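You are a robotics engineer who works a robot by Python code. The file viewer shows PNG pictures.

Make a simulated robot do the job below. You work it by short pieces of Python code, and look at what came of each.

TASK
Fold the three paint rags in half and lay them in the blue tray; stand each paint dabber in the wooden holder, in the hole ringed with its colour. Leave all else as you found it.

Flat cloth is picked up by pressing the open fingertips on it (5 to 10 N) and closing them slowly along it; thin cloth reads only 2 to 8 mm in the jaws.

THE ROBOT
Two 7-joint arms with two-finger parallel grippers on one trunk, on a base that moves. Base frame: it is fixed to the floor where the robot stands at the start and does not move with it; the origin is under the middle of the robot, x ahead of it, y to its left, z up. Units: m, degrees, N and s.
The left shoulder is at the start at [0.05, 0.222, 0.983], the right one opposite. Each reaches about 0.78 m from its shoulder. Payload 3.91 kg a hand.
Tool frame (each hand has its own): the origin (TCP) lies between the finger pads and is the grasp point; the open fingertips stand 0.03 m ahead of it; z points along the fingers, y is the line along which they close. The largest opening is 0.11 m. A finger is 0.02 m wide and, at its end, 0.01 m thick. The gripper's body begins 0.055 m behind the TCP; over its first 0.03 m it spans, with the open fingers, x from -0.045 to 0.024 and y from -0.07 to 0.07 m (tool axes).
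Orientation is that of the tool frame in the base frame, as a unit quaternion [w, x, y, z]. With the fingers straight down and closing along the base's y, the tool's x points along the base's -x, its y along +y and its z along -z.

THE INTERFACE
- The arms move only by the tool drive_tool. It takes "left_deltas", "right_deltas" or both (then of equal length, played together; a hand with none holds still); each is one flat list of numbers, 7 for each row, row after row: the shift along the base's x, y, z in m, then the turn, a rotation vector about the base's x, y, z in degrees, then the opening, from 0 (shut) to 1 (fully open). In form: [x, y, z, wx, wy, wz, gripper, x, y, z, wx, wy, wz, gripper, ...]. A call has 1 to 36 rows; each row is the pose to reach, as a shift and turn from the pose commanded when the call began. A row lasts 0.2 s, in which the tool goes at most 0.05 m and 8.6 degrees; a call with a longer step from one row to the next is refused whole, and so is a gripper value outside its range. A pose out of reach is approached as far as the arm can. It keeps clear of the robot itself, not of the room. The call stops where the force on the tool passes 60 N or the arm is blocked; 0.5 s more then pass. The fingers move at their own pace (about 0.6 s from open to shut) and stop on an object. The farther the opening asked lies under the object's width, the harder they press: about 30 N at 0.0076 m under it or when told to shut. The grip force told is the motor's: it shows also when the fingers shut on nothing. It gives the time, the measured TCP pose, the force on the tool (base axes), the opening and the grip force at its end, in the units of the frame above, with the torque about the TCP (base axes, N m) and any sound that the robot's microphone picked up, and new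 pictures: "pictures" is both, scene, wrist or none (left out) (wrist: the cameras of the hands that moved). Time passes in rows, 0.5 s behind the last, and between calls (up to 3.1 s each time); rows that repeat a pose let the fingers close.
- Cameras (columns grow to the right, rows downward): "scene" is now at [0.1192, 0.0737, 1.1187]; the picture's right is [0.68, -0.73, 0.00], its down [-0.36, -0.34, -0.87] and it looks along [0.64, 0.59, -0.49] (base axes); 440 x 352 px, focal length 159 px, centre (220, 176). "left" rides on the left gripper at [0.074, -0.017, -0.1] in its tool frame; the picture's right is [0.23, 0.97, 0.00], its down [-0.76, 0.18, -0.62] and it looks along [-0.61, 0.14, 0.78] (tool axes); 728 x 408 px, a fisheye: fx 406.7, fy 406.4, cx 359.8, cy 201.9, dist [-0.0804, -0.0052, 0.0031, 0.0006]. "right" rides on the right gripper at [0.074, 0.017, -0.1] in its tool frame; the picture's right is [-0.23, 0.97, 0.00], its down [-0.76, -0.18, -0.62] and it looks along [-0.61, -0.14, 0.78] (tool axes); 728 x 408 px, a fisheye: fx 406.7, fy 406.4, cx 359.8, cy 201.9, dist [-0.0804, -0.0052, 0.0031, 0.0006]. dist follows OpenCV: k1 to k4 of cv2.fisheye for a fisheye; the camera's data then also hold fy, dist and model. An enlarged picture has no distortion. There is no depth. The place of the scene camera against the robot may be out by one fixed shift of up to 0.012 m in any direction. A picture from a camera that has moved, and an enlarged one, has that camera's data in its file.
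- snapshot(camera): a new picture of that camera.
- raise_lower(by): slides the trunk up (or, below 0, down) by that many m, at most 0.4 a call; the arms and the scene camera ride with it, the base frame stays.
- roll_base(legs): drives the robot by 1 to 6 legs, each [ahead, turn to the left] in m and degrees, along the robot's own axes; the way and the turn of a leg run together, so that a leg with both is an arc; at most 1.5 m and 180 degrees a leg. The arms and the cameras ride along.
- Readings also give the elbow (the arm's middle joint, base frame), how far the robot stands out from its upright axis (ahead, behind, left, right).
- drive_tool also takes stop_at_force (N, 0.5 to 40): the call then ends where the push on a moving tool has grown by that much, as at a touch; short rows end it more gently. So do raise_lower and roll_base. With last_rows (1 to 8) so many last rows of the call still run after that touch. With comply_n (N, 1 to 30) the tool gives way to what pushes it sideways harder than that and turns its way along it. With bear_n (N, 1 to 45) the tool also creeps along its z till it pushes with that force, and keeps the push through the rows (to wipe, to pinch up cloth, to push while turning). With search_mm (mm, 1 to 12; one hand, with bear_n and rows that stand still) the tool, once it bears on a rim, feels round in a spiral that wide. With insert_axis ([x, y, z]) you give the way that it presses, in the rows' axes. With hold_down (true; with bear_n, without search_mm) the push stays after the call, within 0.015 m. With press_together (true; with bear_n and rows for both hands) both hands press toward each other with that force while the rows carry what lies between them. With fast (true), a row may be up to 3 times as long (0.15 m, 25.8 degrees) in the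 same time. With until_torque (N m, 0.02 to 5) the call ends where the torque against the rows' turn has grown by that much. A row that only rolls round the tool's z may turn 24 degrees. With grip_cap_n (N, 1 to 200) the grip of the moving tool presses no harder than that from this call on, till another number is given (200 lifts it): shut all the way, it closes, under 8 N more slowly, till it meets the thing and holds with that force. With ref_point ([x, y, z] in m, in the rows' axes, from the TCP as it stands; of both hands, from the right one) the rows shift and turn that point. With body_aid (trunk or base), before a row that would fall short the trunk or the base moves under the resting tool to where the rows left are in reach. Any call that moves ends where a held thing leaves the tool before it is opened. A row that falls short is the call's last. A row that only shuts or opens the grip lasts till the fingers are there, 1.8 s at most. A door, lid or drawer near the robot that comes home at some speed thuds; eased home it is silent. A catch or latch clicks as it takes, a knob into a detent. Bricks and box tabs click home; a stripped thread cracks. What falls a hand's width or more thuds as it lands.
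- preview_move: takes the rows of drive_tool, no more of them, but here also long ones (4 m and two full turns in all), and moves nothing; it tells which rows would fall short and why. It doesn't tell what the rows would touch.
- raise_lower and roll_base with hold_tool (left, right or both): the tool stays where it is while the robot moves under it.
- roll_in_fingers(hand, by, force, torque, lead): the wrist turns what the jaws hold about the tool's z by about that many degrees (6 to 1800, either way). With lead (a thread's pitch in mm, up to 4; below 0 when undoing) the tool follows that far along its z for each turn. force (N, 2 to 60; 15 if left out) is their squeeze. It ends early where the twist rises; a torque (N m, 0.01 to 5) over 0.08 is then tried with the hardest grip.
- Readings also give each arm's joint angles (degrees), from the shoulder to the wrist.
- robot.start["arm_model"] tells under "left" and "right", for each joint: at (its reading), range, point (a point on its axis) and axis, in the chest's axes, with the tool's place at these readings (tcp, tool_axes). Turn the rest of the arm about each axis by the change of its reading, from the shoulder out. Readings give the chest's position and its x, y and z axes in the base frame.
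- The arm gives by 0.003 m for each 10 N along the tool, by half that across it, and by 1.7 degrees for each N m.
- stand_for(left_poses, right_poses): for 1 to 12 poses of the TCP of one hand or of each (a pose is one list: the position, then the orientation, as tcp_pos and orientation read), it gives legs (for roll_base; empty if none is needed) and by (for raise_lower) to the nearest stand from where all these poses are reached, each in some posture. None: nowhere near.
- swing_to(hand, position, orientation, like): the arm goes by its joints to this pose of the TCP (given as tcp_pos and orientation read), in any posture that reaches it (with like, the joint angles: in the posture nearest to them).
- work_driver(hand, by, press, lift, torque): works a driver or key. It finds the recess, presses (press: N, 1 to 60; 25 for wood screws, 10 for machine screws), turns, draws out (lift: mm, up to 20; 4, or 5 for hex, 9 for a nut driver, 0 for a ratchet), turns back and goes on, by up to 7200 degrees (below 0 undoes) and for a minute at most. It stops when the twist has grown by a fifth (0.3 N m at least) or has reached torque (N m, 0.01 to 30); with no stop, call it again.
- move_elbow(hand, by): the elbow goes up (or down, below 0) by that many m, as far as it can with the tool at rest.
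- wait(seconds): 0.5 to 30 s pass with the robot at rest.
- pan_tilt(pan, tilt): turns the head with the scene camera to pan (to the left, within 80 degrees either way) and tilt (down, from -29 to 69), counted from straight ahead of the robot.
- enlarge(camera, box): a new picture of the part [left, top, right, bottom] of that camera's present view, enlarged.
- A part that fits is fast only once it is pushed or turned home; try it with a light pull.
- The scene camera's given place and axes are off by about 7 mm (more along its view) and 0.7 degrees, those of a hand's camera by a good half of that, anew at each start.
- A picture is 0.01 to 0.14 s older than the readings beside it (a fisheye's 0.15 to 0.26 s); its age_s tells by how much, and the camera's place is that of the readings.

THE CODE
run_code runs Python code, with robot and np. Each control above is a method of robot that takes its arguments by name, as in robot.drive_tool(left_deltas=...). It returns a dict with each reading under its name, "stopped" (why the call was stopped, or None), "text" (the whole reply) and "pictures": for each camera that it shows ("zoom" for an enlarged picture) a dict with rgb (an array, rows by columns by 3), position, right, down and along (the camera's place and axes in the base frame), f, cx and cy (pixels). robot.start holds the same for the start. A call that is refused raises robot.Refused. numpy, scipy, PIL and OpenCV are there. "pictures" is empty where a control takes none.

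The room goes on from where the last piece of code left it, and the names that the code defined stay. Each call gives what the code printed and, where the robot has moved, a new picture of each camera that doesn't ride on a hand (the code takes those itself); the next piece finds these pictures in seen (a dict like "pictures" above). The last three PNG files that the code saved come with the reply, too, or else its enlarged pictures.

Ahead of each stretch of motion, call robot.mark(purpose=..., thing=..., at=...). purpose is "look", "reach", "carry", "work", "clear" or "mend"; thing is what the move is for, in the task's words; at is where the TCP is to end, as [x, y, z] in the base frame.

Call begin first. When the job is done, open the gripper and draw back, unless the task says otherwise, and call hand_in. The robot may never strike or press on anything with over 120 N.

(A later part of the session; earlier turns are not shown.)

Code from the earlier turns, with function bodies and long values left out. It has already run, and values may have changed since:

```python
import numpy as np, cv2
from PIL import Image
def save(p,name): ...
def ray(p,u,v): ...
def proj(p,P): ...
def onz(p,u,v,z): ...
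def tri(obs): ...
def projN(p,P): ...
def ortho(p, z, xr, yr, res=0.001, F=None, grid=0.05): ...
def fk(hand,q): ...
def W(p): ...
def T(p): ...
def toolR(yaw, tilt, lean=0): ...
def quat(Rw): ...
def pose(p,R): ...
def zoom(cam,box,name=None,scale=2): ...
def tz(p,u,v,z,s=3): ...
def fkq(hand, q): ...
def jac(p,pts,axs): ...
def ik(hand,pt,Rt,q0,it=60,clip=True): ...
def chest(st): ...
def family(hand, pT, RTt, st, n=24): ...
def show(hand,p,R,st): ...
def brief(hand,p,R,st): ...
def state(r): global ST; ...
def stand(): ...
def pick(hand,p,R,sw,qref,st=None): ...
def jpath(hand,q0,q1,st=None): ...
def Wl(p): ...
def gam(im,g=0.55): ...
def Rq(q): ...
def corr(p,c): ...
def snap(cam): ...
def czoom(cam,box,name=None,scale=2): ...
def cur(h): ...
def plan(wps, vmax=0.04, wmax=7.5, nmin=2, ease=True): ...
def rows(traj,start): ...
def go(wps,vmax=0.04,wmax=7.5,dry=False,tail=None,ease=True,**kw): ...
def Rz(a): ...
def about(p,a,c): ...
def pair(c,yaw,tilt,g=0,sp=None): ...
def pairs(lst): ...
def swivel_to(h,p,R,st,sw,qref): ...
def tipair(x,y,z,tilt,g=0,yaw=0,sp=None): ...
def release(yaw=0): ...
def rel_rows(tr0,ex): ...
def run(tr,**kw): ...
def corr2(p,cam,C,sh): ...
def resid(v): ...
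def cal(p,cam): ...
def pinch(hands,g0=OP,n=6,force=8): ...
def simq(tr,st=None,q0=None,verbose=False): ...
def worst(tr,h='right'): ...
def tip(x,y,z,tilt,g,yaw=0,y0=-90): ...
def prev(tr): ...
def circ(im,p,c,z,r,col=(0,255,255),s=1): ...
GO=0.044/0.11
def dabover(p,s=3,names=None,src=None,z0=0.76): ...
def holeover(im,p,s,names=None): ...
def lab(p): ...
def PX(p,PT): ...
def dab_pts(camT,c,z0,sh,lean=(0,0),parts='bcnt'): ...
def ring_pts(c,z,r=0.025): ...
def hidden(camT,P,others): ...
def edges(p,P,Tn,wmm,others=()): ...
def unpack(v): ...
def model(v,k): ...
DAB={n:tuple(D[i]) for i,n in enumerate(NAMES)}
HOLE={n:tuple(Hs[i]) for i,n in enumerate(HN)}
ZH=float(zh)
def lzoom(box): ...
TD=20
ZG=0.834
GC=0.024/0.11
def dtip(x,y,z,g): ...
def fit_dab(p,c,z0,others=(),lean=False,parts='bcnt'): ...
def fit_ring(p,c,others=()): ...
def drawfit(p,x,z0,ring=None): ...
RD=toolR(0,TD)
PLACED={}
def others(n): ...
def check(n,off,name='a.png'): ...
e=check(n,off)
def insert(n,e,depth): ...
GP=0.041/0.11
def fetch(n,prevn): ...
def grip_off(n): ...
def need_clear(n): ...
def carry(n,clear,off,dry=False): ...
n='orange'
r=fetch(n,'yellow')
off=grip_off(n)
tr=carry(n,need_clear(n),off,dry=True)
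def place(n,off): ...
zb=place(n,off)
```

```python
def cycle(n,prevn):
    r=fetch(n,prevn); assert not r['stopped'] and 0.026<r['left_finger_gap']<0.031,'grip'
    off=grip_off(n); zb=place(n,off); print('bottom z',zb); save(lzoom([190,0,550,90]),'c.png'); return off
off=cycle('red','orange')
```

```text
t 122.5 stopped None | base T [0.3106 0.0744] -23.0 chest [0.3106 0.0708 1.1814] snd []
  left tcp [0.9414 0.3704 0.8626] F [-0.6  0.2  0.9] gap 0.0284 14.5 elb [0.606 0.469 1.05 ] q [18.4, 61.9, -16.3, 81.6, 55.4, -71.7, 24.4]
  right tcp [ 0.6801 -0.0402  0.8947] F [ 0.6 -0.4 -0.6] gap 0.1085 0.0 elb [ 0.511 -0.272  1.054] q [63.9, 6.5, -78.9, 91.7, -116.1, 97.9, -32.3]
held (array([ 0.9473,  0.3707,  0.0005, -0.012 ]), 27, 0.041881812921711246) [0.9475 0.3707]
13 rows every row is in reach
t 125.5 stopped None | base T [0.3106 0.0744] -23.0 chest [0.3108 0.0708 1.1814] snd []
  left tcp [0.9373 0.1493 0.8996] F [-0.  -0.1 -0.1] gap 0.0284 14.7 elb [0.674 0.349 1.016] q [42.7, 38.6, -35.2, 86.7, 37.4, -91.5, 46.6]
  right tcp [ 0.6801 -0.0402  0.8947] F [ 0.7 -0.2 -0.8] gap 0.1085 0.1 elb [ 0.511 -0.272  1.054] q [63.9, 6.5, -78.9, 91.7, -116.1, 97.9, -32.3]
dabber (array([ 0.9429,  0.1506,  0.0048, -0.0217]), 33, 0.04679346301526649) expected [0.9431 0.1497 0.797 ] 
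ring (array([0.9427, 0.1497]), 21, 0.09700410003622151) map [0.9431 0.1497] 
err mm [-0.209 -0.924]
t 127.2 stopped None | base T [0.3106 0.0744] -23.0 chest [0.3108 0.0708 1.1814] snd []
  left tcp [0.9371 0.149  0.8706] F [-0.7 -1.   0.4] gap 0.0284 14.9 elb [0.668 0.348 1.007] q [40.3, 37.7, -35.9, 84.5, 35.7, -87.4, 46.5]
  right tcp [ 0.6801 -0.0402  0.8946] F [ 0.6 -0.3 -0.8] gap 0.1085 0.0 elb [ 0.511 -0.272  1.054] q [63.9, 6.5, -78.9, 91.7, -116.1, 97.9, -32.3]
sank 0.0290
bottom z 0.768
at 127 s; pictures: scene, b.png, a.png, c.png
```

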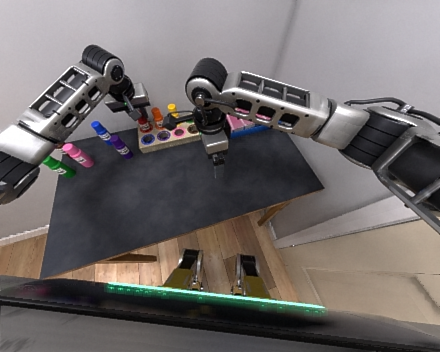

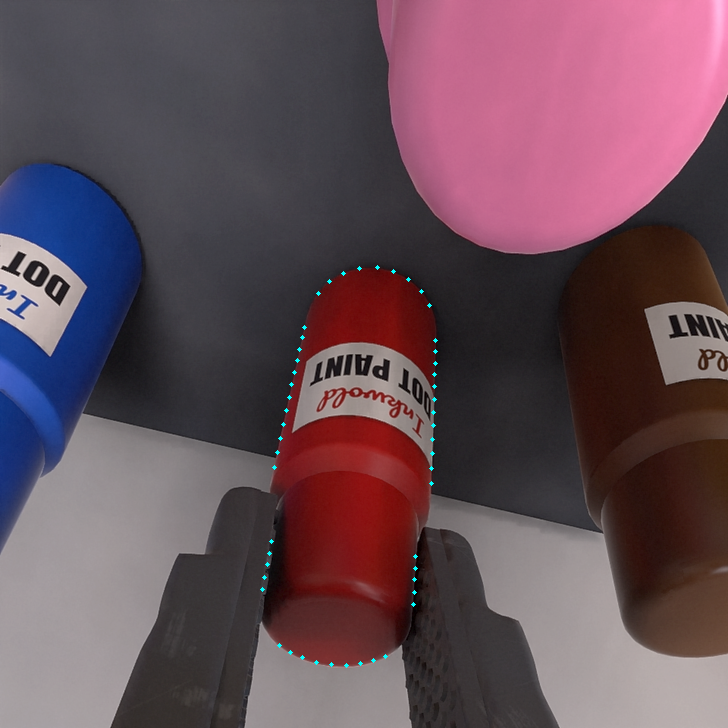

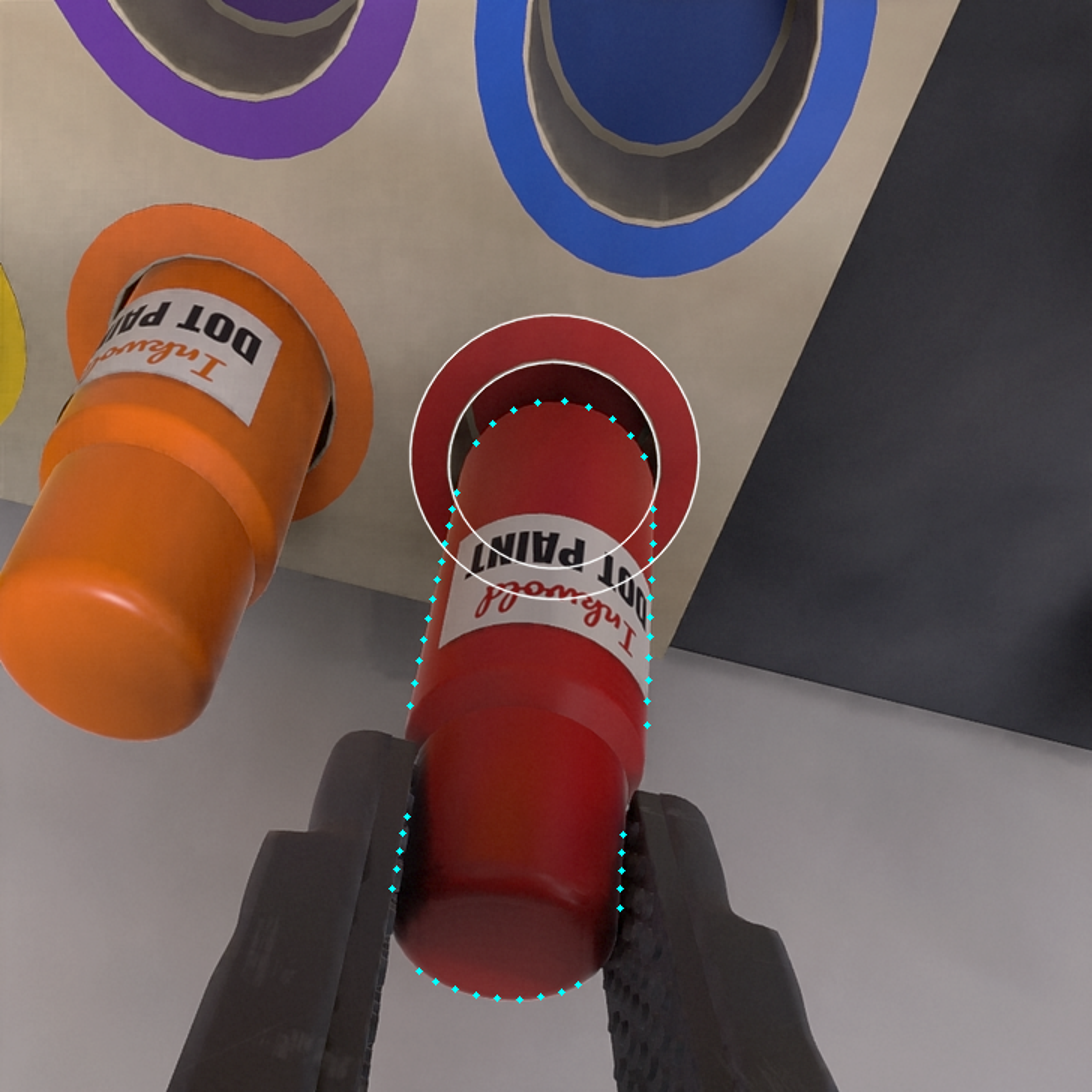

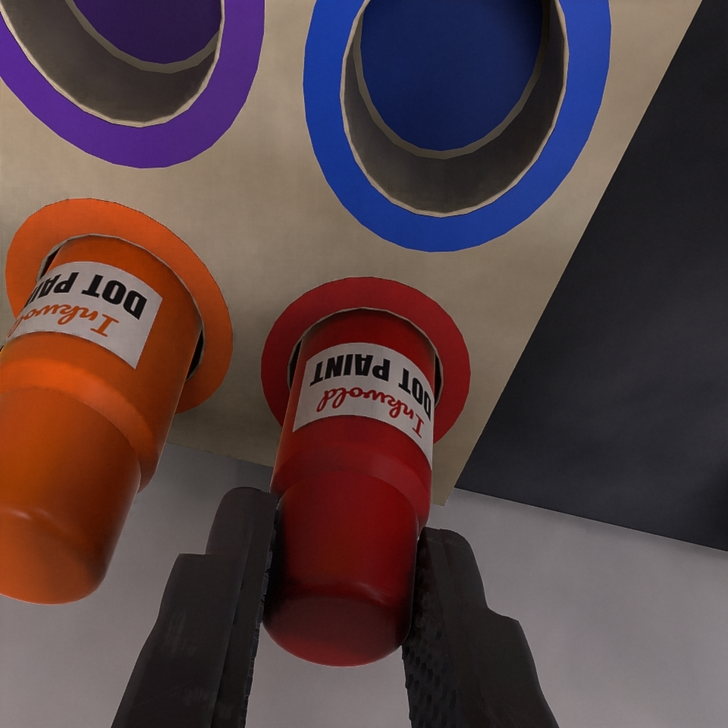

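```python
def fetch(n,prevn,rightto=None):
    PLACED[prevn]=HOLE[prevn]
    p0=cur('left')[0]; x,y=DAB[n]; pg=dtip(x,y,ZG,GO)[0]; zc=0.888+0.03*np.cos(np.radians(TD))
    d=pg-p0; L=np.hypot(d[0],d[1]); u=np.array([d[0],d[1],0])/L
    w=[(p0+[0,0,0.025],RD,GP),(np.r_[(p0+u*0.012)[:2],zc-0.004],RD,GP),(np.r_[(p0+u*L*0.5)[:2],zc+0.006],RD,GO),(np.r_[(pg-u*0.012)[:2],zc-0.008],RD,GO),(pg+[0,0,0.026],RD,GO),(pg,RD,GO)]
    tr=plan({'left':[(p0,cur('left')[1],GP)]+w},0.035 if L>0.25 else 0.03,6)['left']
    robot.mark(purpose='reach',thing=n+' paint dabber',at=Wl(pg))
    T_={'left':[(p0,cur('left')[1],GP)]+tr+[(pg,RD,GO),(pg,RD,GC)]}
    if rightto is not None:
        pr_,Rr,_=cur('right'); N=len(T_['left']); a=np.clip((np.arange(N)-0)/7,0,1); a=a*a*(3-2*a)
        T_['right']=[(pr_+(np.array(rightto)-pr_)*k,Rr,1.0) for k in a]; simq(T_); print(min(b for _,b in worst(T_)))
    prev(T_); return run(T_)
def cycle(n,prevn,rightto=None):
    r=fetch(n,prevn,rightto); assert not r['stopped'] and 0.026<r['left_finger_gap']<0.031,'grip'
    off=grip_off(n); zb=place(n,off); print('bottom z',zb); save(lzoom([190,0,550,90]),'c.png'); return off
off=cycle('green','red',rightto=[0.60,-0.03,0.875])
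```

```text
left end q [-36.  64.  29. 104.  59. -67.  26.] E [0.497 0.528 1.072] Emin [0.496 0.348 1.007] margin 22 err 0.0000
right end q [  58.   12.  -83.  109. -120.  100.  -20.] E [ 0.484 -0.291  1.027] Emin [ 0.484 -0.291  1.027] margin 15 err 0.0000
-0.303
15 rows every row is in reach
t 131.4 stopped None | base T [0.3106 0.0744] -23.0 chest [0.3106 0.0708 1.1815] snd []
  left tcp [0.8317 0.4293 0.8624] F [-0.2 -0.   1.8] gap 0.0284 15.2 elb [0.575 0.518 1.237] q [-1.1, 103.3, -40.7, 104.0, 75.1, -30.9, 46.4]
  right tcp [ 0.6004 -0.0303  0.875 ] F [0.3 0.3 1.8] gap 0.1085 0.1 elb [ 0.485 -0.292  1.029] q [58.4, 12.1, -83.4, 109.3, -119.7, 99.2, -20.1]
held (array([ 0.8376,  0.4299, -0.0082, -0.0099]), 33, 0.041702259633822) [0.838  0.4296]
20 rows every row is in reach
t 136.9 stopped None | base T [0.3106 0.0744] -23.0 chest [0.3107 0.0707 1.1809] snd []
  left tcp [ 0.9355 -0.0249  0.9003] F [-0.9  0.2 -0.1] gap 0.0284 14.6 elb [0.713 0.217 1.057] q [62.7, 16.9, -58.4, 63.1, 39.3, -86.2, 59.4]
  right tcp [ 0.6004 -0.0302  0.875 ] F [1.  0.2 0.3] gap 0.1085 0.2 elb [ 0.485 -0.292  1.029] q [58.5, 12.1, -83.3, 109.3, -119.7, 99.2, -20.1]
dabber (array([ 0.941 , -0.0249,  0.0074, -0.0057]), 32, 0.04624839648622041) expected [ 0.9414 -0.0243  0.7979] 
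ring (array([ 0.9416, -0.0242]), 21, 0.02891616549118215) map [ 0.9419 -0.0242] 
err mm [0.6693 0.6415]
t 138.5 stopped None | base T [0.3106 0.0744] -23.0 chest [0.3108 0.0708 1.1809] snd []
  left tcp [ 0.9369 -0.0239  0.8703] F [-1.1 -0.   0. ] gap 0.0284 15.0 elb [0.707 0.214 1.046] q [60.4, 15.9, -59.0, 59.9, 37.9, -82.2, 58.9]
  right tcp [ 0.6004 -0.0302  0.875 ] F [1.1 0.1 0.3] gap 0.1085 0.1 elb [ 0.485 -0.292  1.029] q [58.5, 12.1, -83.3, 109.3, -119.7, 99.2, -20.1]
sank 0.0300
bottom z 0.7678999999999999
at 139 s; pictures: scene, b.png, a.png, c.png
```

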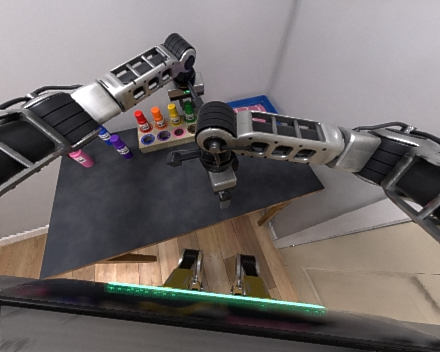

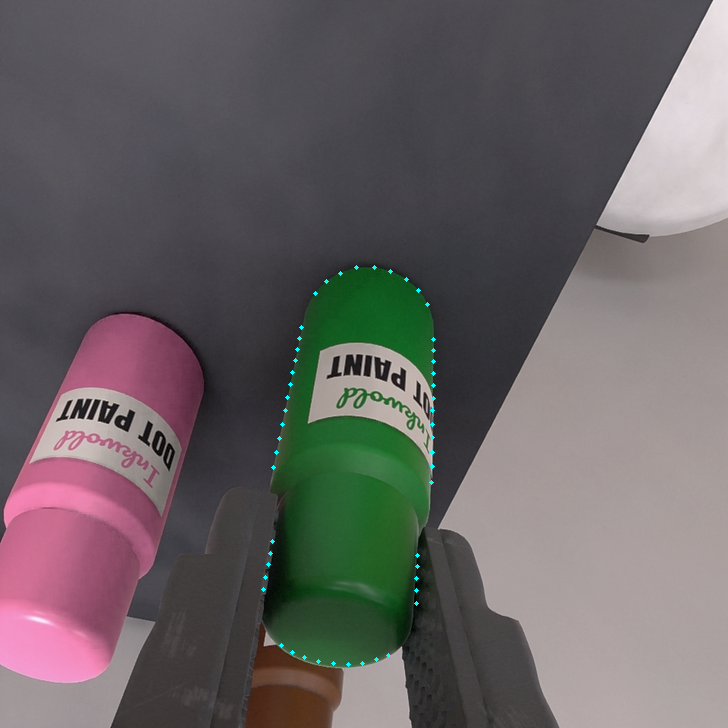

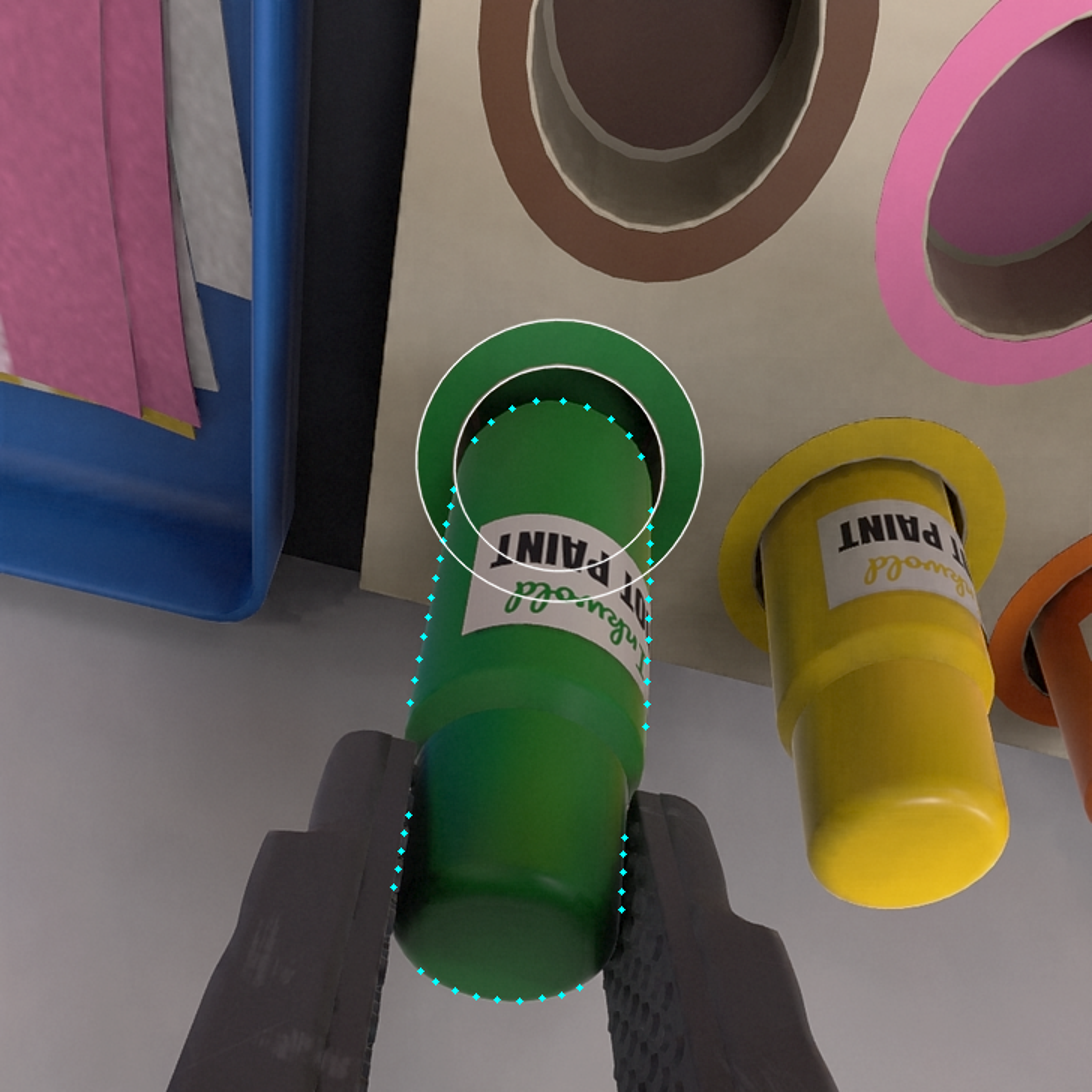

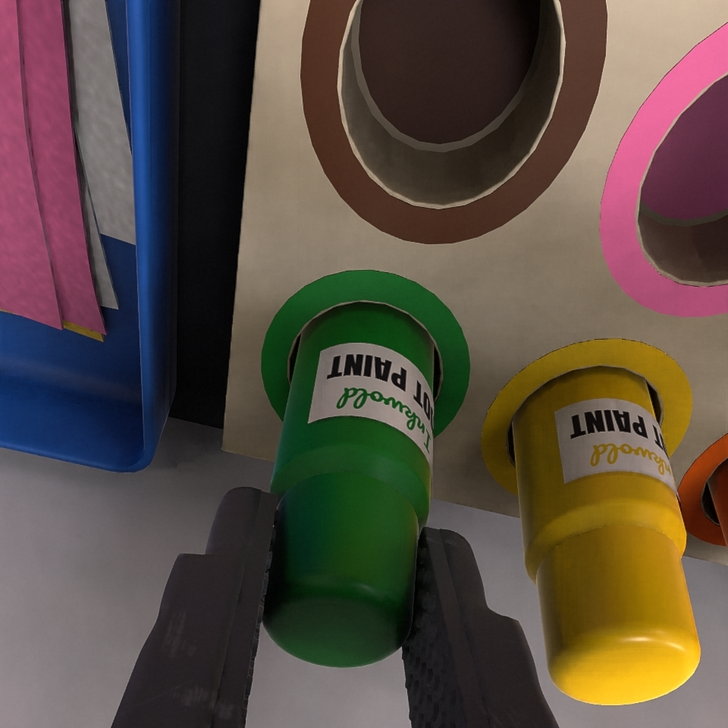

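```python
off=cycle('brown','green')
```

```text
19 rows every row is in reach
t 143.3 stopped None | base T [0.3106 0.0744] -23.0 chest [0.3106 0.0707 1.1821] snd []
  left tcp [0.916  0.4286 0.862 ] F [-0.5 -1.1  1.7] gap 0.0284 14.9 elb [0.592 0.511 1.138] q [23.2, 82.0, -42.1, 83.4, 75.0, -52.3, 26.7]
  right tcp [ 0.6003 -0.0302  0.875 ] F [0.7 0.3 0.5] gap 0.1085 0.0 elb [ 0.485 -0.292  1.029] q [58.4, 12.1, -83.4, 109.2, -119.8, 99.1, -20.2]
held (array([ 0.9229,  0.4295, -0.0081, -0.0136]), 33, 0.08480369044120098) [0.923  0.4293]
20 rows every row is in reach
t 147.7 stopped None | base T [0.3106 0.0744] -23.0 chest [0.3107 0.0707 1.1803] snd []
  left tcp [ 0.8778 -0.024   0.8998] F [-1.1 -0.2  1.1] gap 0.0284 14.8 elb [0.706 0.241 1.038] q [57.9, 20.9, -59.4, 80.1, 38.5, -93.4, 68.7]
  right tcp [ 0.6004 -0.0303  0.8751] F [-0.  -0.4  1.3] gap 0.1085 0.2 elb [ 0.485 -0.292  1.028] q [58.5, 12.1, -83.3, 109.4, -119.6, 99.3, -20.1]
dabber (array([ 0.8836, -0.0233,  0.0179, -0.0162]), 33, 0.06918368268035532) expected [ 0.8846 -0.023   0.7978] 
ring (array([ 0.8831, -0.0234]), 21, 0.09883328235579339) map [ 0.8839 -0.0237] 
err mm [-0.4557 -0.078 ]
t 149.3 stopped None | base T [0.3106 0.0744] -23.0 chest [0.3108 0.0708 1.1803] snd []
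  left tcp [ 0.8772 -0.0235  0.8701] F [-0.4  0.1  0.4] gap 0.0284 14.6 elb [0.699 0.242 1.027] q [55.4, 20.4, -60.4, 77.8, 36.6, -89.7, 68.6]
  right tcp [ 0.6004 -0.0302  0.875 ] F [ 0.  -0.4  1.3] gap 0.1085 0.1 elb [ 0.485 -0.292  1.028] q [58.5, 12.1, -83.3, 109.4, -119.6, 99.3, -20.1]
sank 0.0297
bottom z 0.7681
at 149 s; pictures: scene, b.png, a.png, c.png
```

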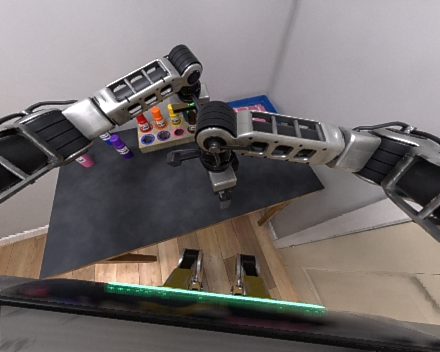

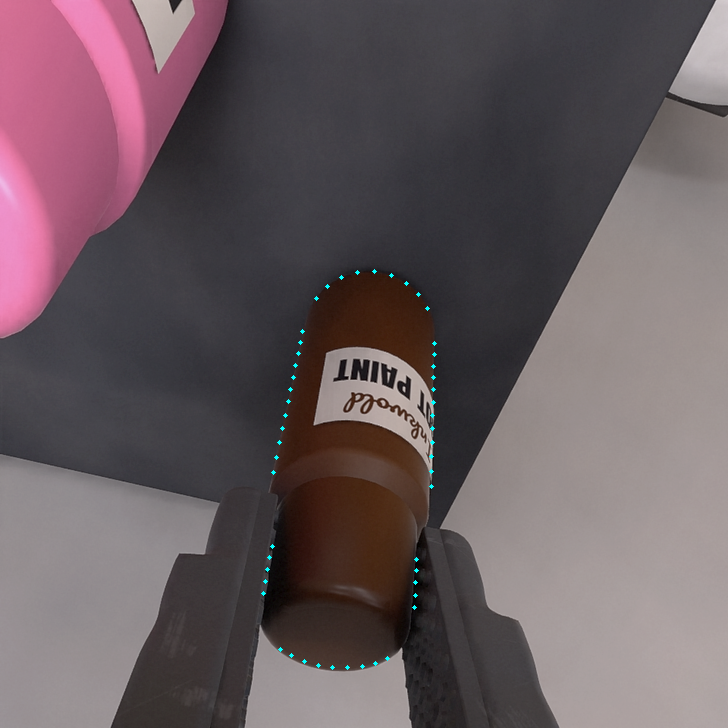

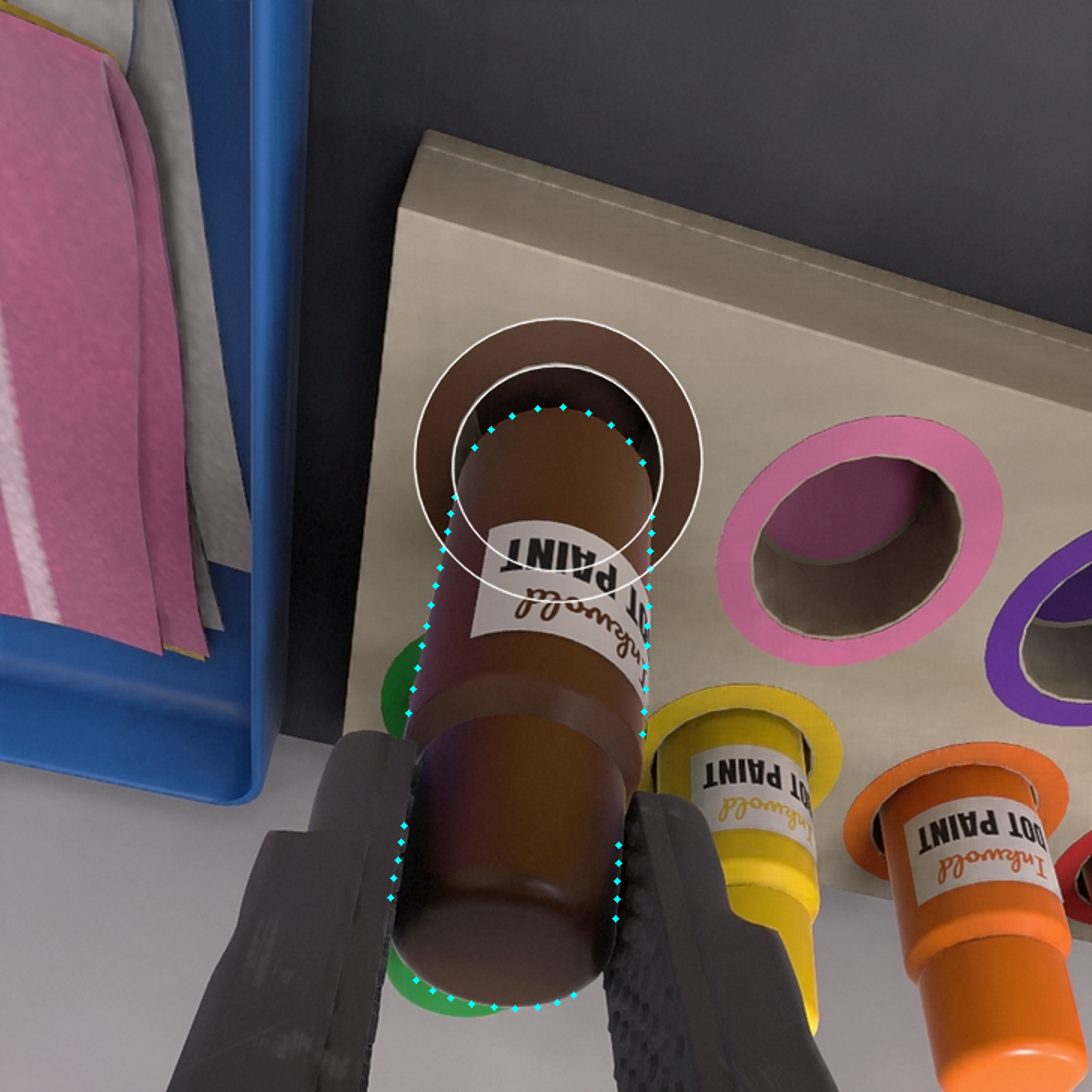

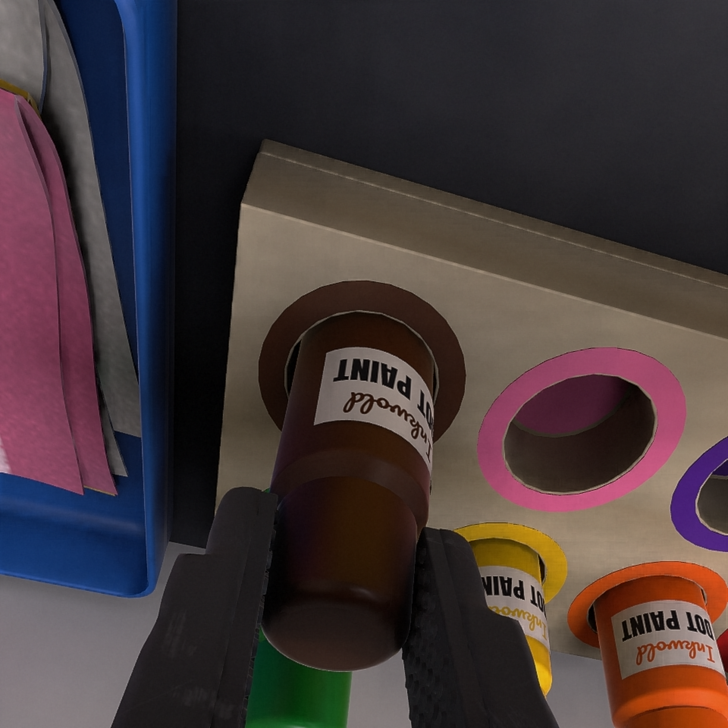

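```python
off=cycle('pink','brown')
```

```text
18 rows every row is in reach
t 153.9 stopped None | base T [0.3106 0.0744] -23.0 chest [0.3106 0.0708 1.1803] snd []
  left tcp [0.859  0.3708 0.862 ] F [-0.8 -0.8  0.9] gap 0.0284 14.4 elb [0.58  0.521 1.165] q [21.8, 88.7, -48.0, 103.5, 65.8, -50.0, 48.4]
  right tcp [ 0.6004 -0.0303  0.875 ] F [-1.   0.6  0.8] gap 0.1085 0.0 elb [ 0.485 -0.292  1.028] q [58.5, 12.1, -83.3, 109.4, -119.6, 99.3, -20.1]
held (array([ 0.8652,  0.3714, -0.0087, -0.0149]), 33, 0.050601427474750396) [0.8656 0.3714]
16 rows every row is in reach
t 157.5 stopped None | base T [0.3106 0.0744] -23.0 chest [0.3107 0.0707 1.1817] snd []
  left tcp [0.8777 0.0338 0.9002] F [-0.2  0.6  0.1] gap 0.0284 15.1 elb [0.699 0.294 1.032] q [53.2, 30.3, -55.7, 89.9, 39.3, -94.4, 66.9]
  right tcp [ 0.6004 -0.0303  0.875 ] F [-0.8  0.3  0.7] gap 0.1085 0.1 elb [ 0.485 -0.292  1.029] q [58.4, 12.1, -83.4, 109.3, -119.8, 99.1, -20.2]
dabber (array([ 0.8834,  0.0356,  0.0036, -0.0269]), 30, 0.026843694464921825) expected [0.8839 0.0343 0.7982] 
ring (array([0.8833, 0.035 ]), 21, 0.08434845855513713) map [0.8843 0.0342] 
err mm [-0.1586 -0.6042]
t 159.3 stopped None | base T [0.3106 0.0744] -23.0 chest [0.3107 0.0707 1.1817] snd []
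  left tcp [0.8779 0.0333 0.8702] F [-0.  -0.4  1.2] gap 0.0284 14.3 elb [0.693 0.293 1.021] q [50.6, 29.6, -56.8, 87.4, 37.1, -90.5, 66.8]
  right tcp [ 0.6004 -0.0303  0.875 ] F [-0.8  0.3  0.7] gap 0.1085 0.1 elb [ 0.485 -0.292  1.029] q [58.4, 12.1, -83.4, 109.3, -119.8, 99.1, -20.2]
sank 0.0300
bottom z 0.7682
at 159 s; pictures: scene, b.png, a.png, c.png
```

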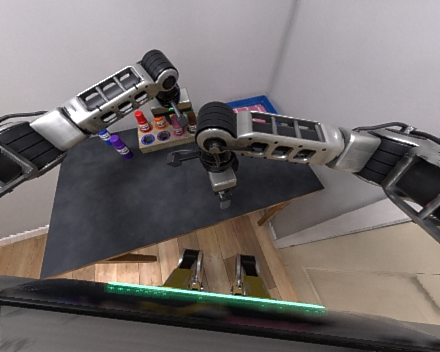

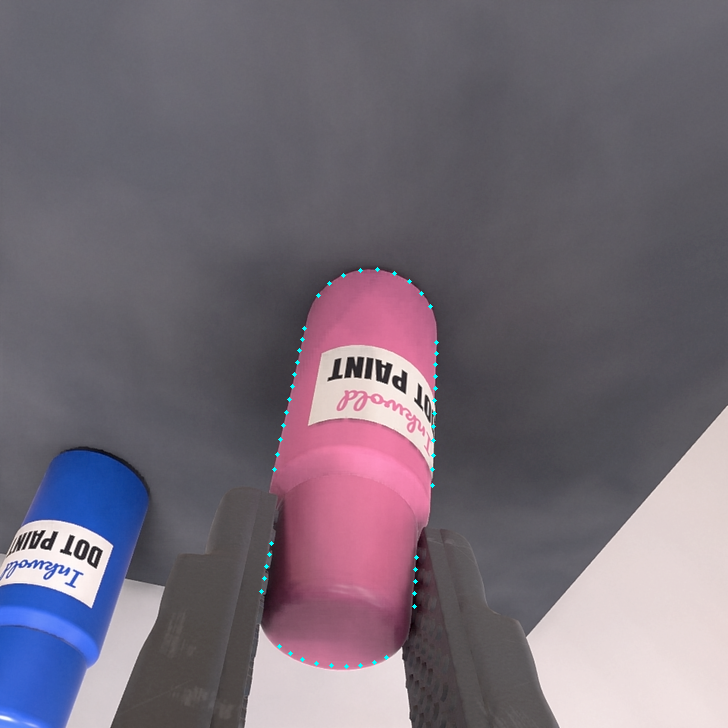

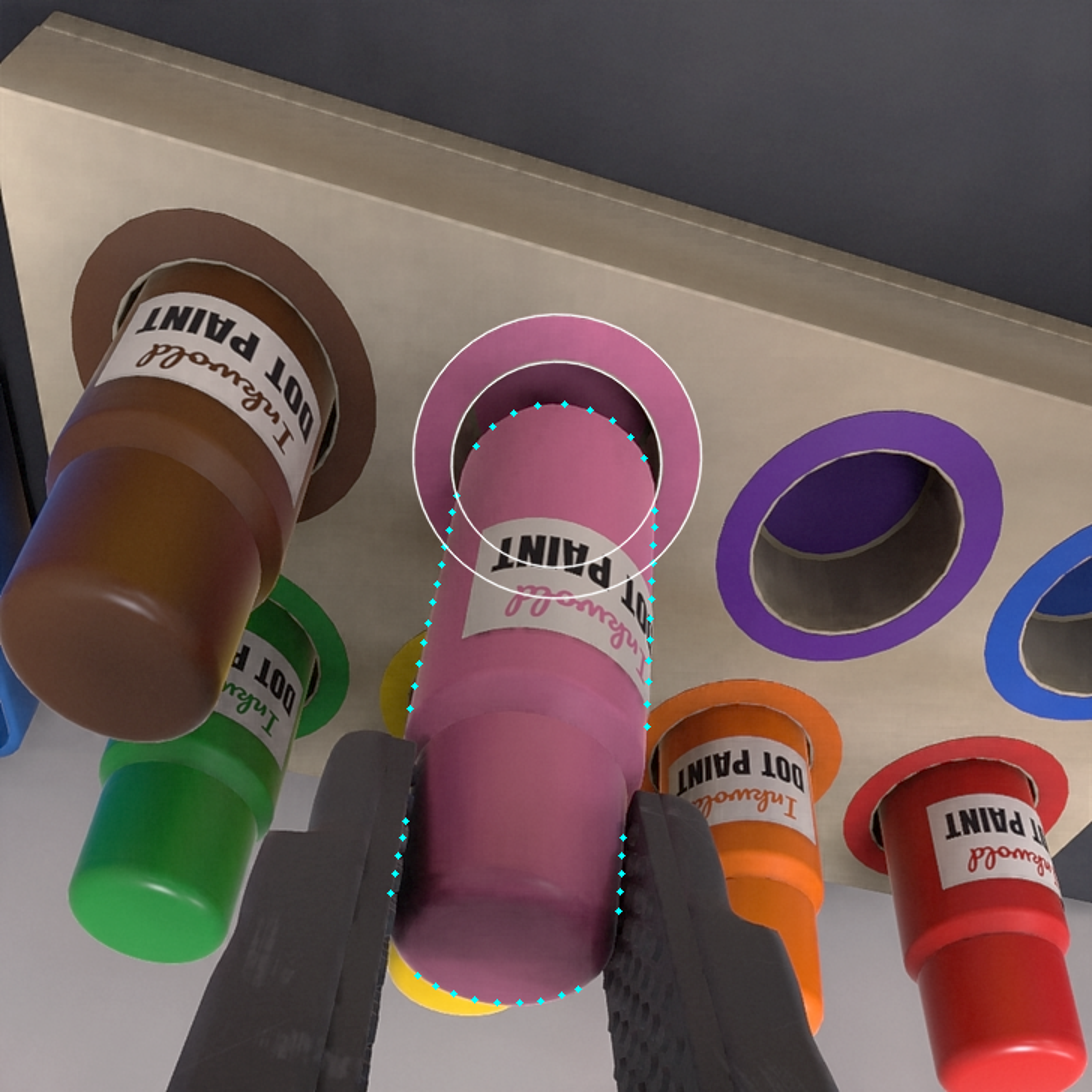

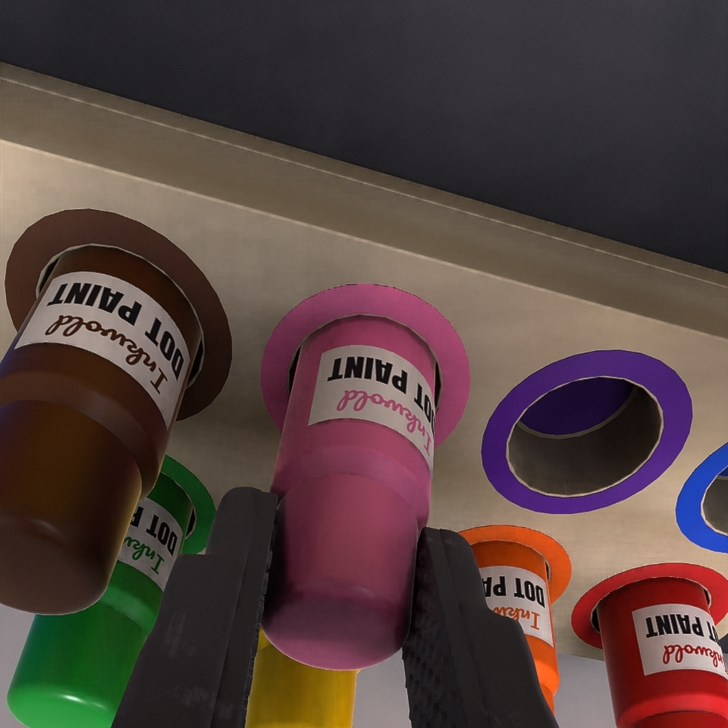

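```python
off=cycle('purple','pink')
```

```text
13 rows every row is in reach
t 162.9 stopped None | base T [0.3106 0.0744] -23.0 chest [0.3106 0.0708 1.182 ] snd []
  left tcp [0.8516 0.234  0.8616] F [ 0.1 -0.4  1.1] gap 0.0284 17.6 elb [0.621 0.469 1.073] q [29.7, 66.0, -45.2, 109.3, 48.6, -74.9, 61.7]
  right tcp [ 0.6004 -0.0302  0.875 ] F [-0.8  0.3  0.7] gap 0.1085 0.0 elb [ 0.485 -0.292  1.029] q [58.4, 12.1, -83.4, 109.3, -119.8, 99.1, -20.2]
held (array([ 0.858 ,  0.2347,  0.0079, -0.015 ]), 33, 0.08218492530115905) [0.8581 0.2343]
8 rows every row is in reach
t 165.0 stopped None | base T [0.3106 0.0744] -23.0 chest [0.3107 0.0707 1.1816] snd []
  left tcp [0.8786 0.0914 0.8995] F [0.3 0.9 0. ] gap 0.0284 17.8 elb [0.687 0.346 1.033] q [48.5, 39.9, -52.0, 97.2, 41.6, -92.9, 65.0]
  right tcp [ 0.6004 -0.0302  0.8751] F [-0.8  0.3  0.7] gap 0.1085 0.1 elb [ 0.485 -0.292  1.029] q [58.4, 12.1, -83.4, 109.3, -119.8, 99.1, -20.2]
dabber (array([ 0.8851,  0.0927,  0.0064, -0.0223]), 33, 0.09794221429224229) expected [0.8849 0.092  0.7979] 
ring (array([0.8843, 0.0917]), 21, 0.06309376204569977) map [0.8847 0.0922] 
err mm [-0.8046 -0.9664]
t 166.8 stopped None | base T [0.3106 0.0744] -23.0 chest [0.3106 0.0708 1.1816] snd []
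  left tcp [0.8776 0.0906 0.8696] F [-0.8 -0.4  0.3] gap 0.0284 17.3 elb [0.68  0.345 1.022] q [45.8, 39.1, -53.1, 95.0, 39.2, -89.0, 65.1]
  right tcp [ 0.6004 -0.0303  0.875 ] F [-0.9  0.3  0.7] gap 0.1085 0.1 elb [ 0.485 -0.292  1.029] q [58.4, 12.1, -83.4, 109.3, -119.7, 99.1, -20.2]
sank 0.0299
bottom z 0.768
at 167 s; pictures: scene, b.png, a.png, c.png
```

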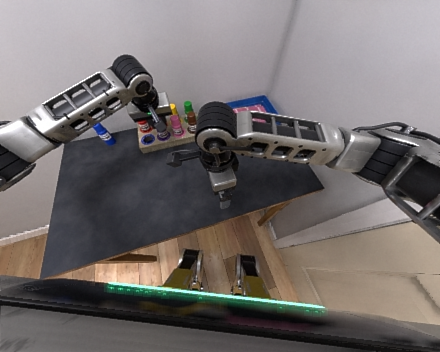

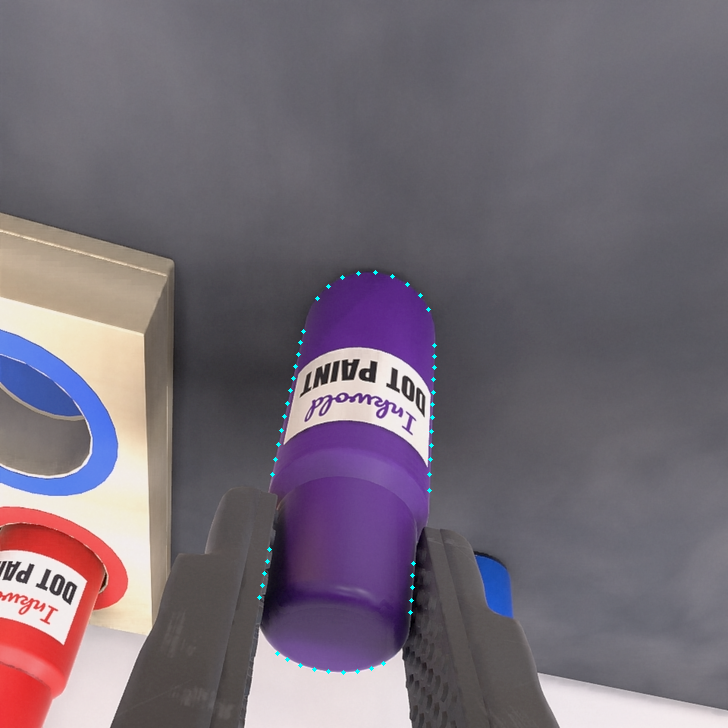

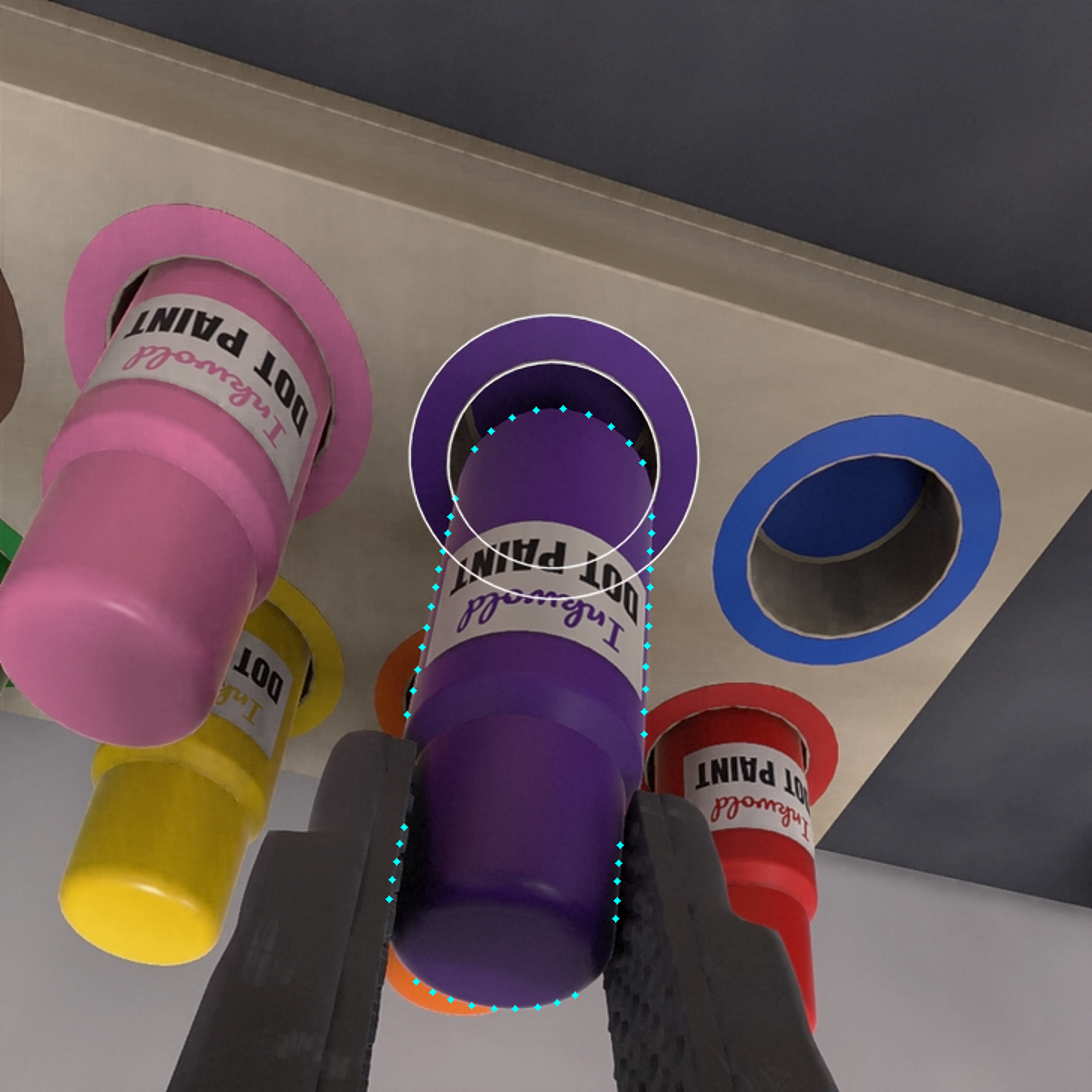

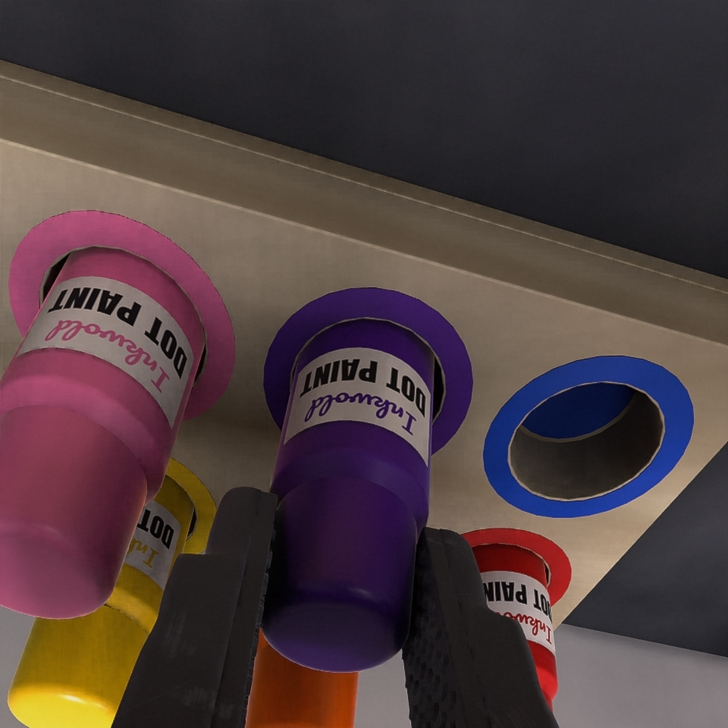

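```python
off=cycle('blue','purple')
```

```text
14 rows every row is in reach
t 170.6 stopped None | base T [0.3106 0.0744] -23.0 chest [0.3108 0.0708 1.1812] snd []
  left tcp [0.9385 0.2958 0.862 ] F [ 0.   0.9 -0.2] gap 0.0282 14.8 elb [0.637 0.458 1.075] q [36.7, 64.1, -44.3, 86.6, 57.1, -68.6, 40.5]
  right tcp [ 0.6004 -0.0302  0.875 ] F [-0.9  0.3  0.7] gap 0.1085 0.1 elb [ 0.485 -0.292  1.029] q [58.5, 12.1, -83.4, 109.3, -119.7, 99.2, -20.1]
held (array([ 0.9441,  0.2956,  0.0119, -0.0031]), 33, 0.07020852459261134) [0.9443 0.2949]
8 rows every row is in reach
t 172.5 stopped None | base T [0.3106 0.0744] -23.0 chest [0.3108 0.0708 1.1812] snd []
  left tcp [0.8794 0.1493 0.9001] F [ 0.4 -0.  -0.4] gap 0.0282 14.4 elb [0.669 0.394 1.044] q [44.2, 49.5, -48.3, 102.0, 45.7, -89.9, 61.7]
  right tcp [ 0.6004 -0.0302  0.8751] F [-0.9  0.3  0.7] gap 0.1085 0.1 elb [ 0.485 -0.292  1.029] q [58.5, 12.1, -83.4, 109.3, -119.7, 99.2, -20.1]
dabber (array([ 0.8848,  0.1503,  0.0067, -0.0174]), 33, 0.09185474152930623) expected [0.8851 0.1491 0.7981] 
ring (array([0.8851, 0.1498]), 20, 0.10632225286228619) map [0.8852 0.1502] 
err mm [ 0.294  -0.4929]
t 174.2 stopped None | base T [0.3106 0.0744] -23.0 chest [0.3106 0.0708 1.1808] snd []
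  left tcp [0.8799 0.1495 0.8701] F [0.1 0.5 1.3] gap 0.0282 14.7 elb [0.665 0.395 1.037] q [42.4, 49.1, -50.8, 99.6, 43.8, -85.3, 62.2]
  right tcp [ 0.6004 -0.0303  0.8751] F [-0.9  0.3  0.7] gap 0.1085 0.0 elb [ 0.485 -0.292  1.029] q [58.5, 12.1, -83.3, 109.3, -119.7, 99.2, -20.1]
sank 0.0300
bottom z 0.7681
at 174 s; pictures: scene, b.png, a.png, c.png
```

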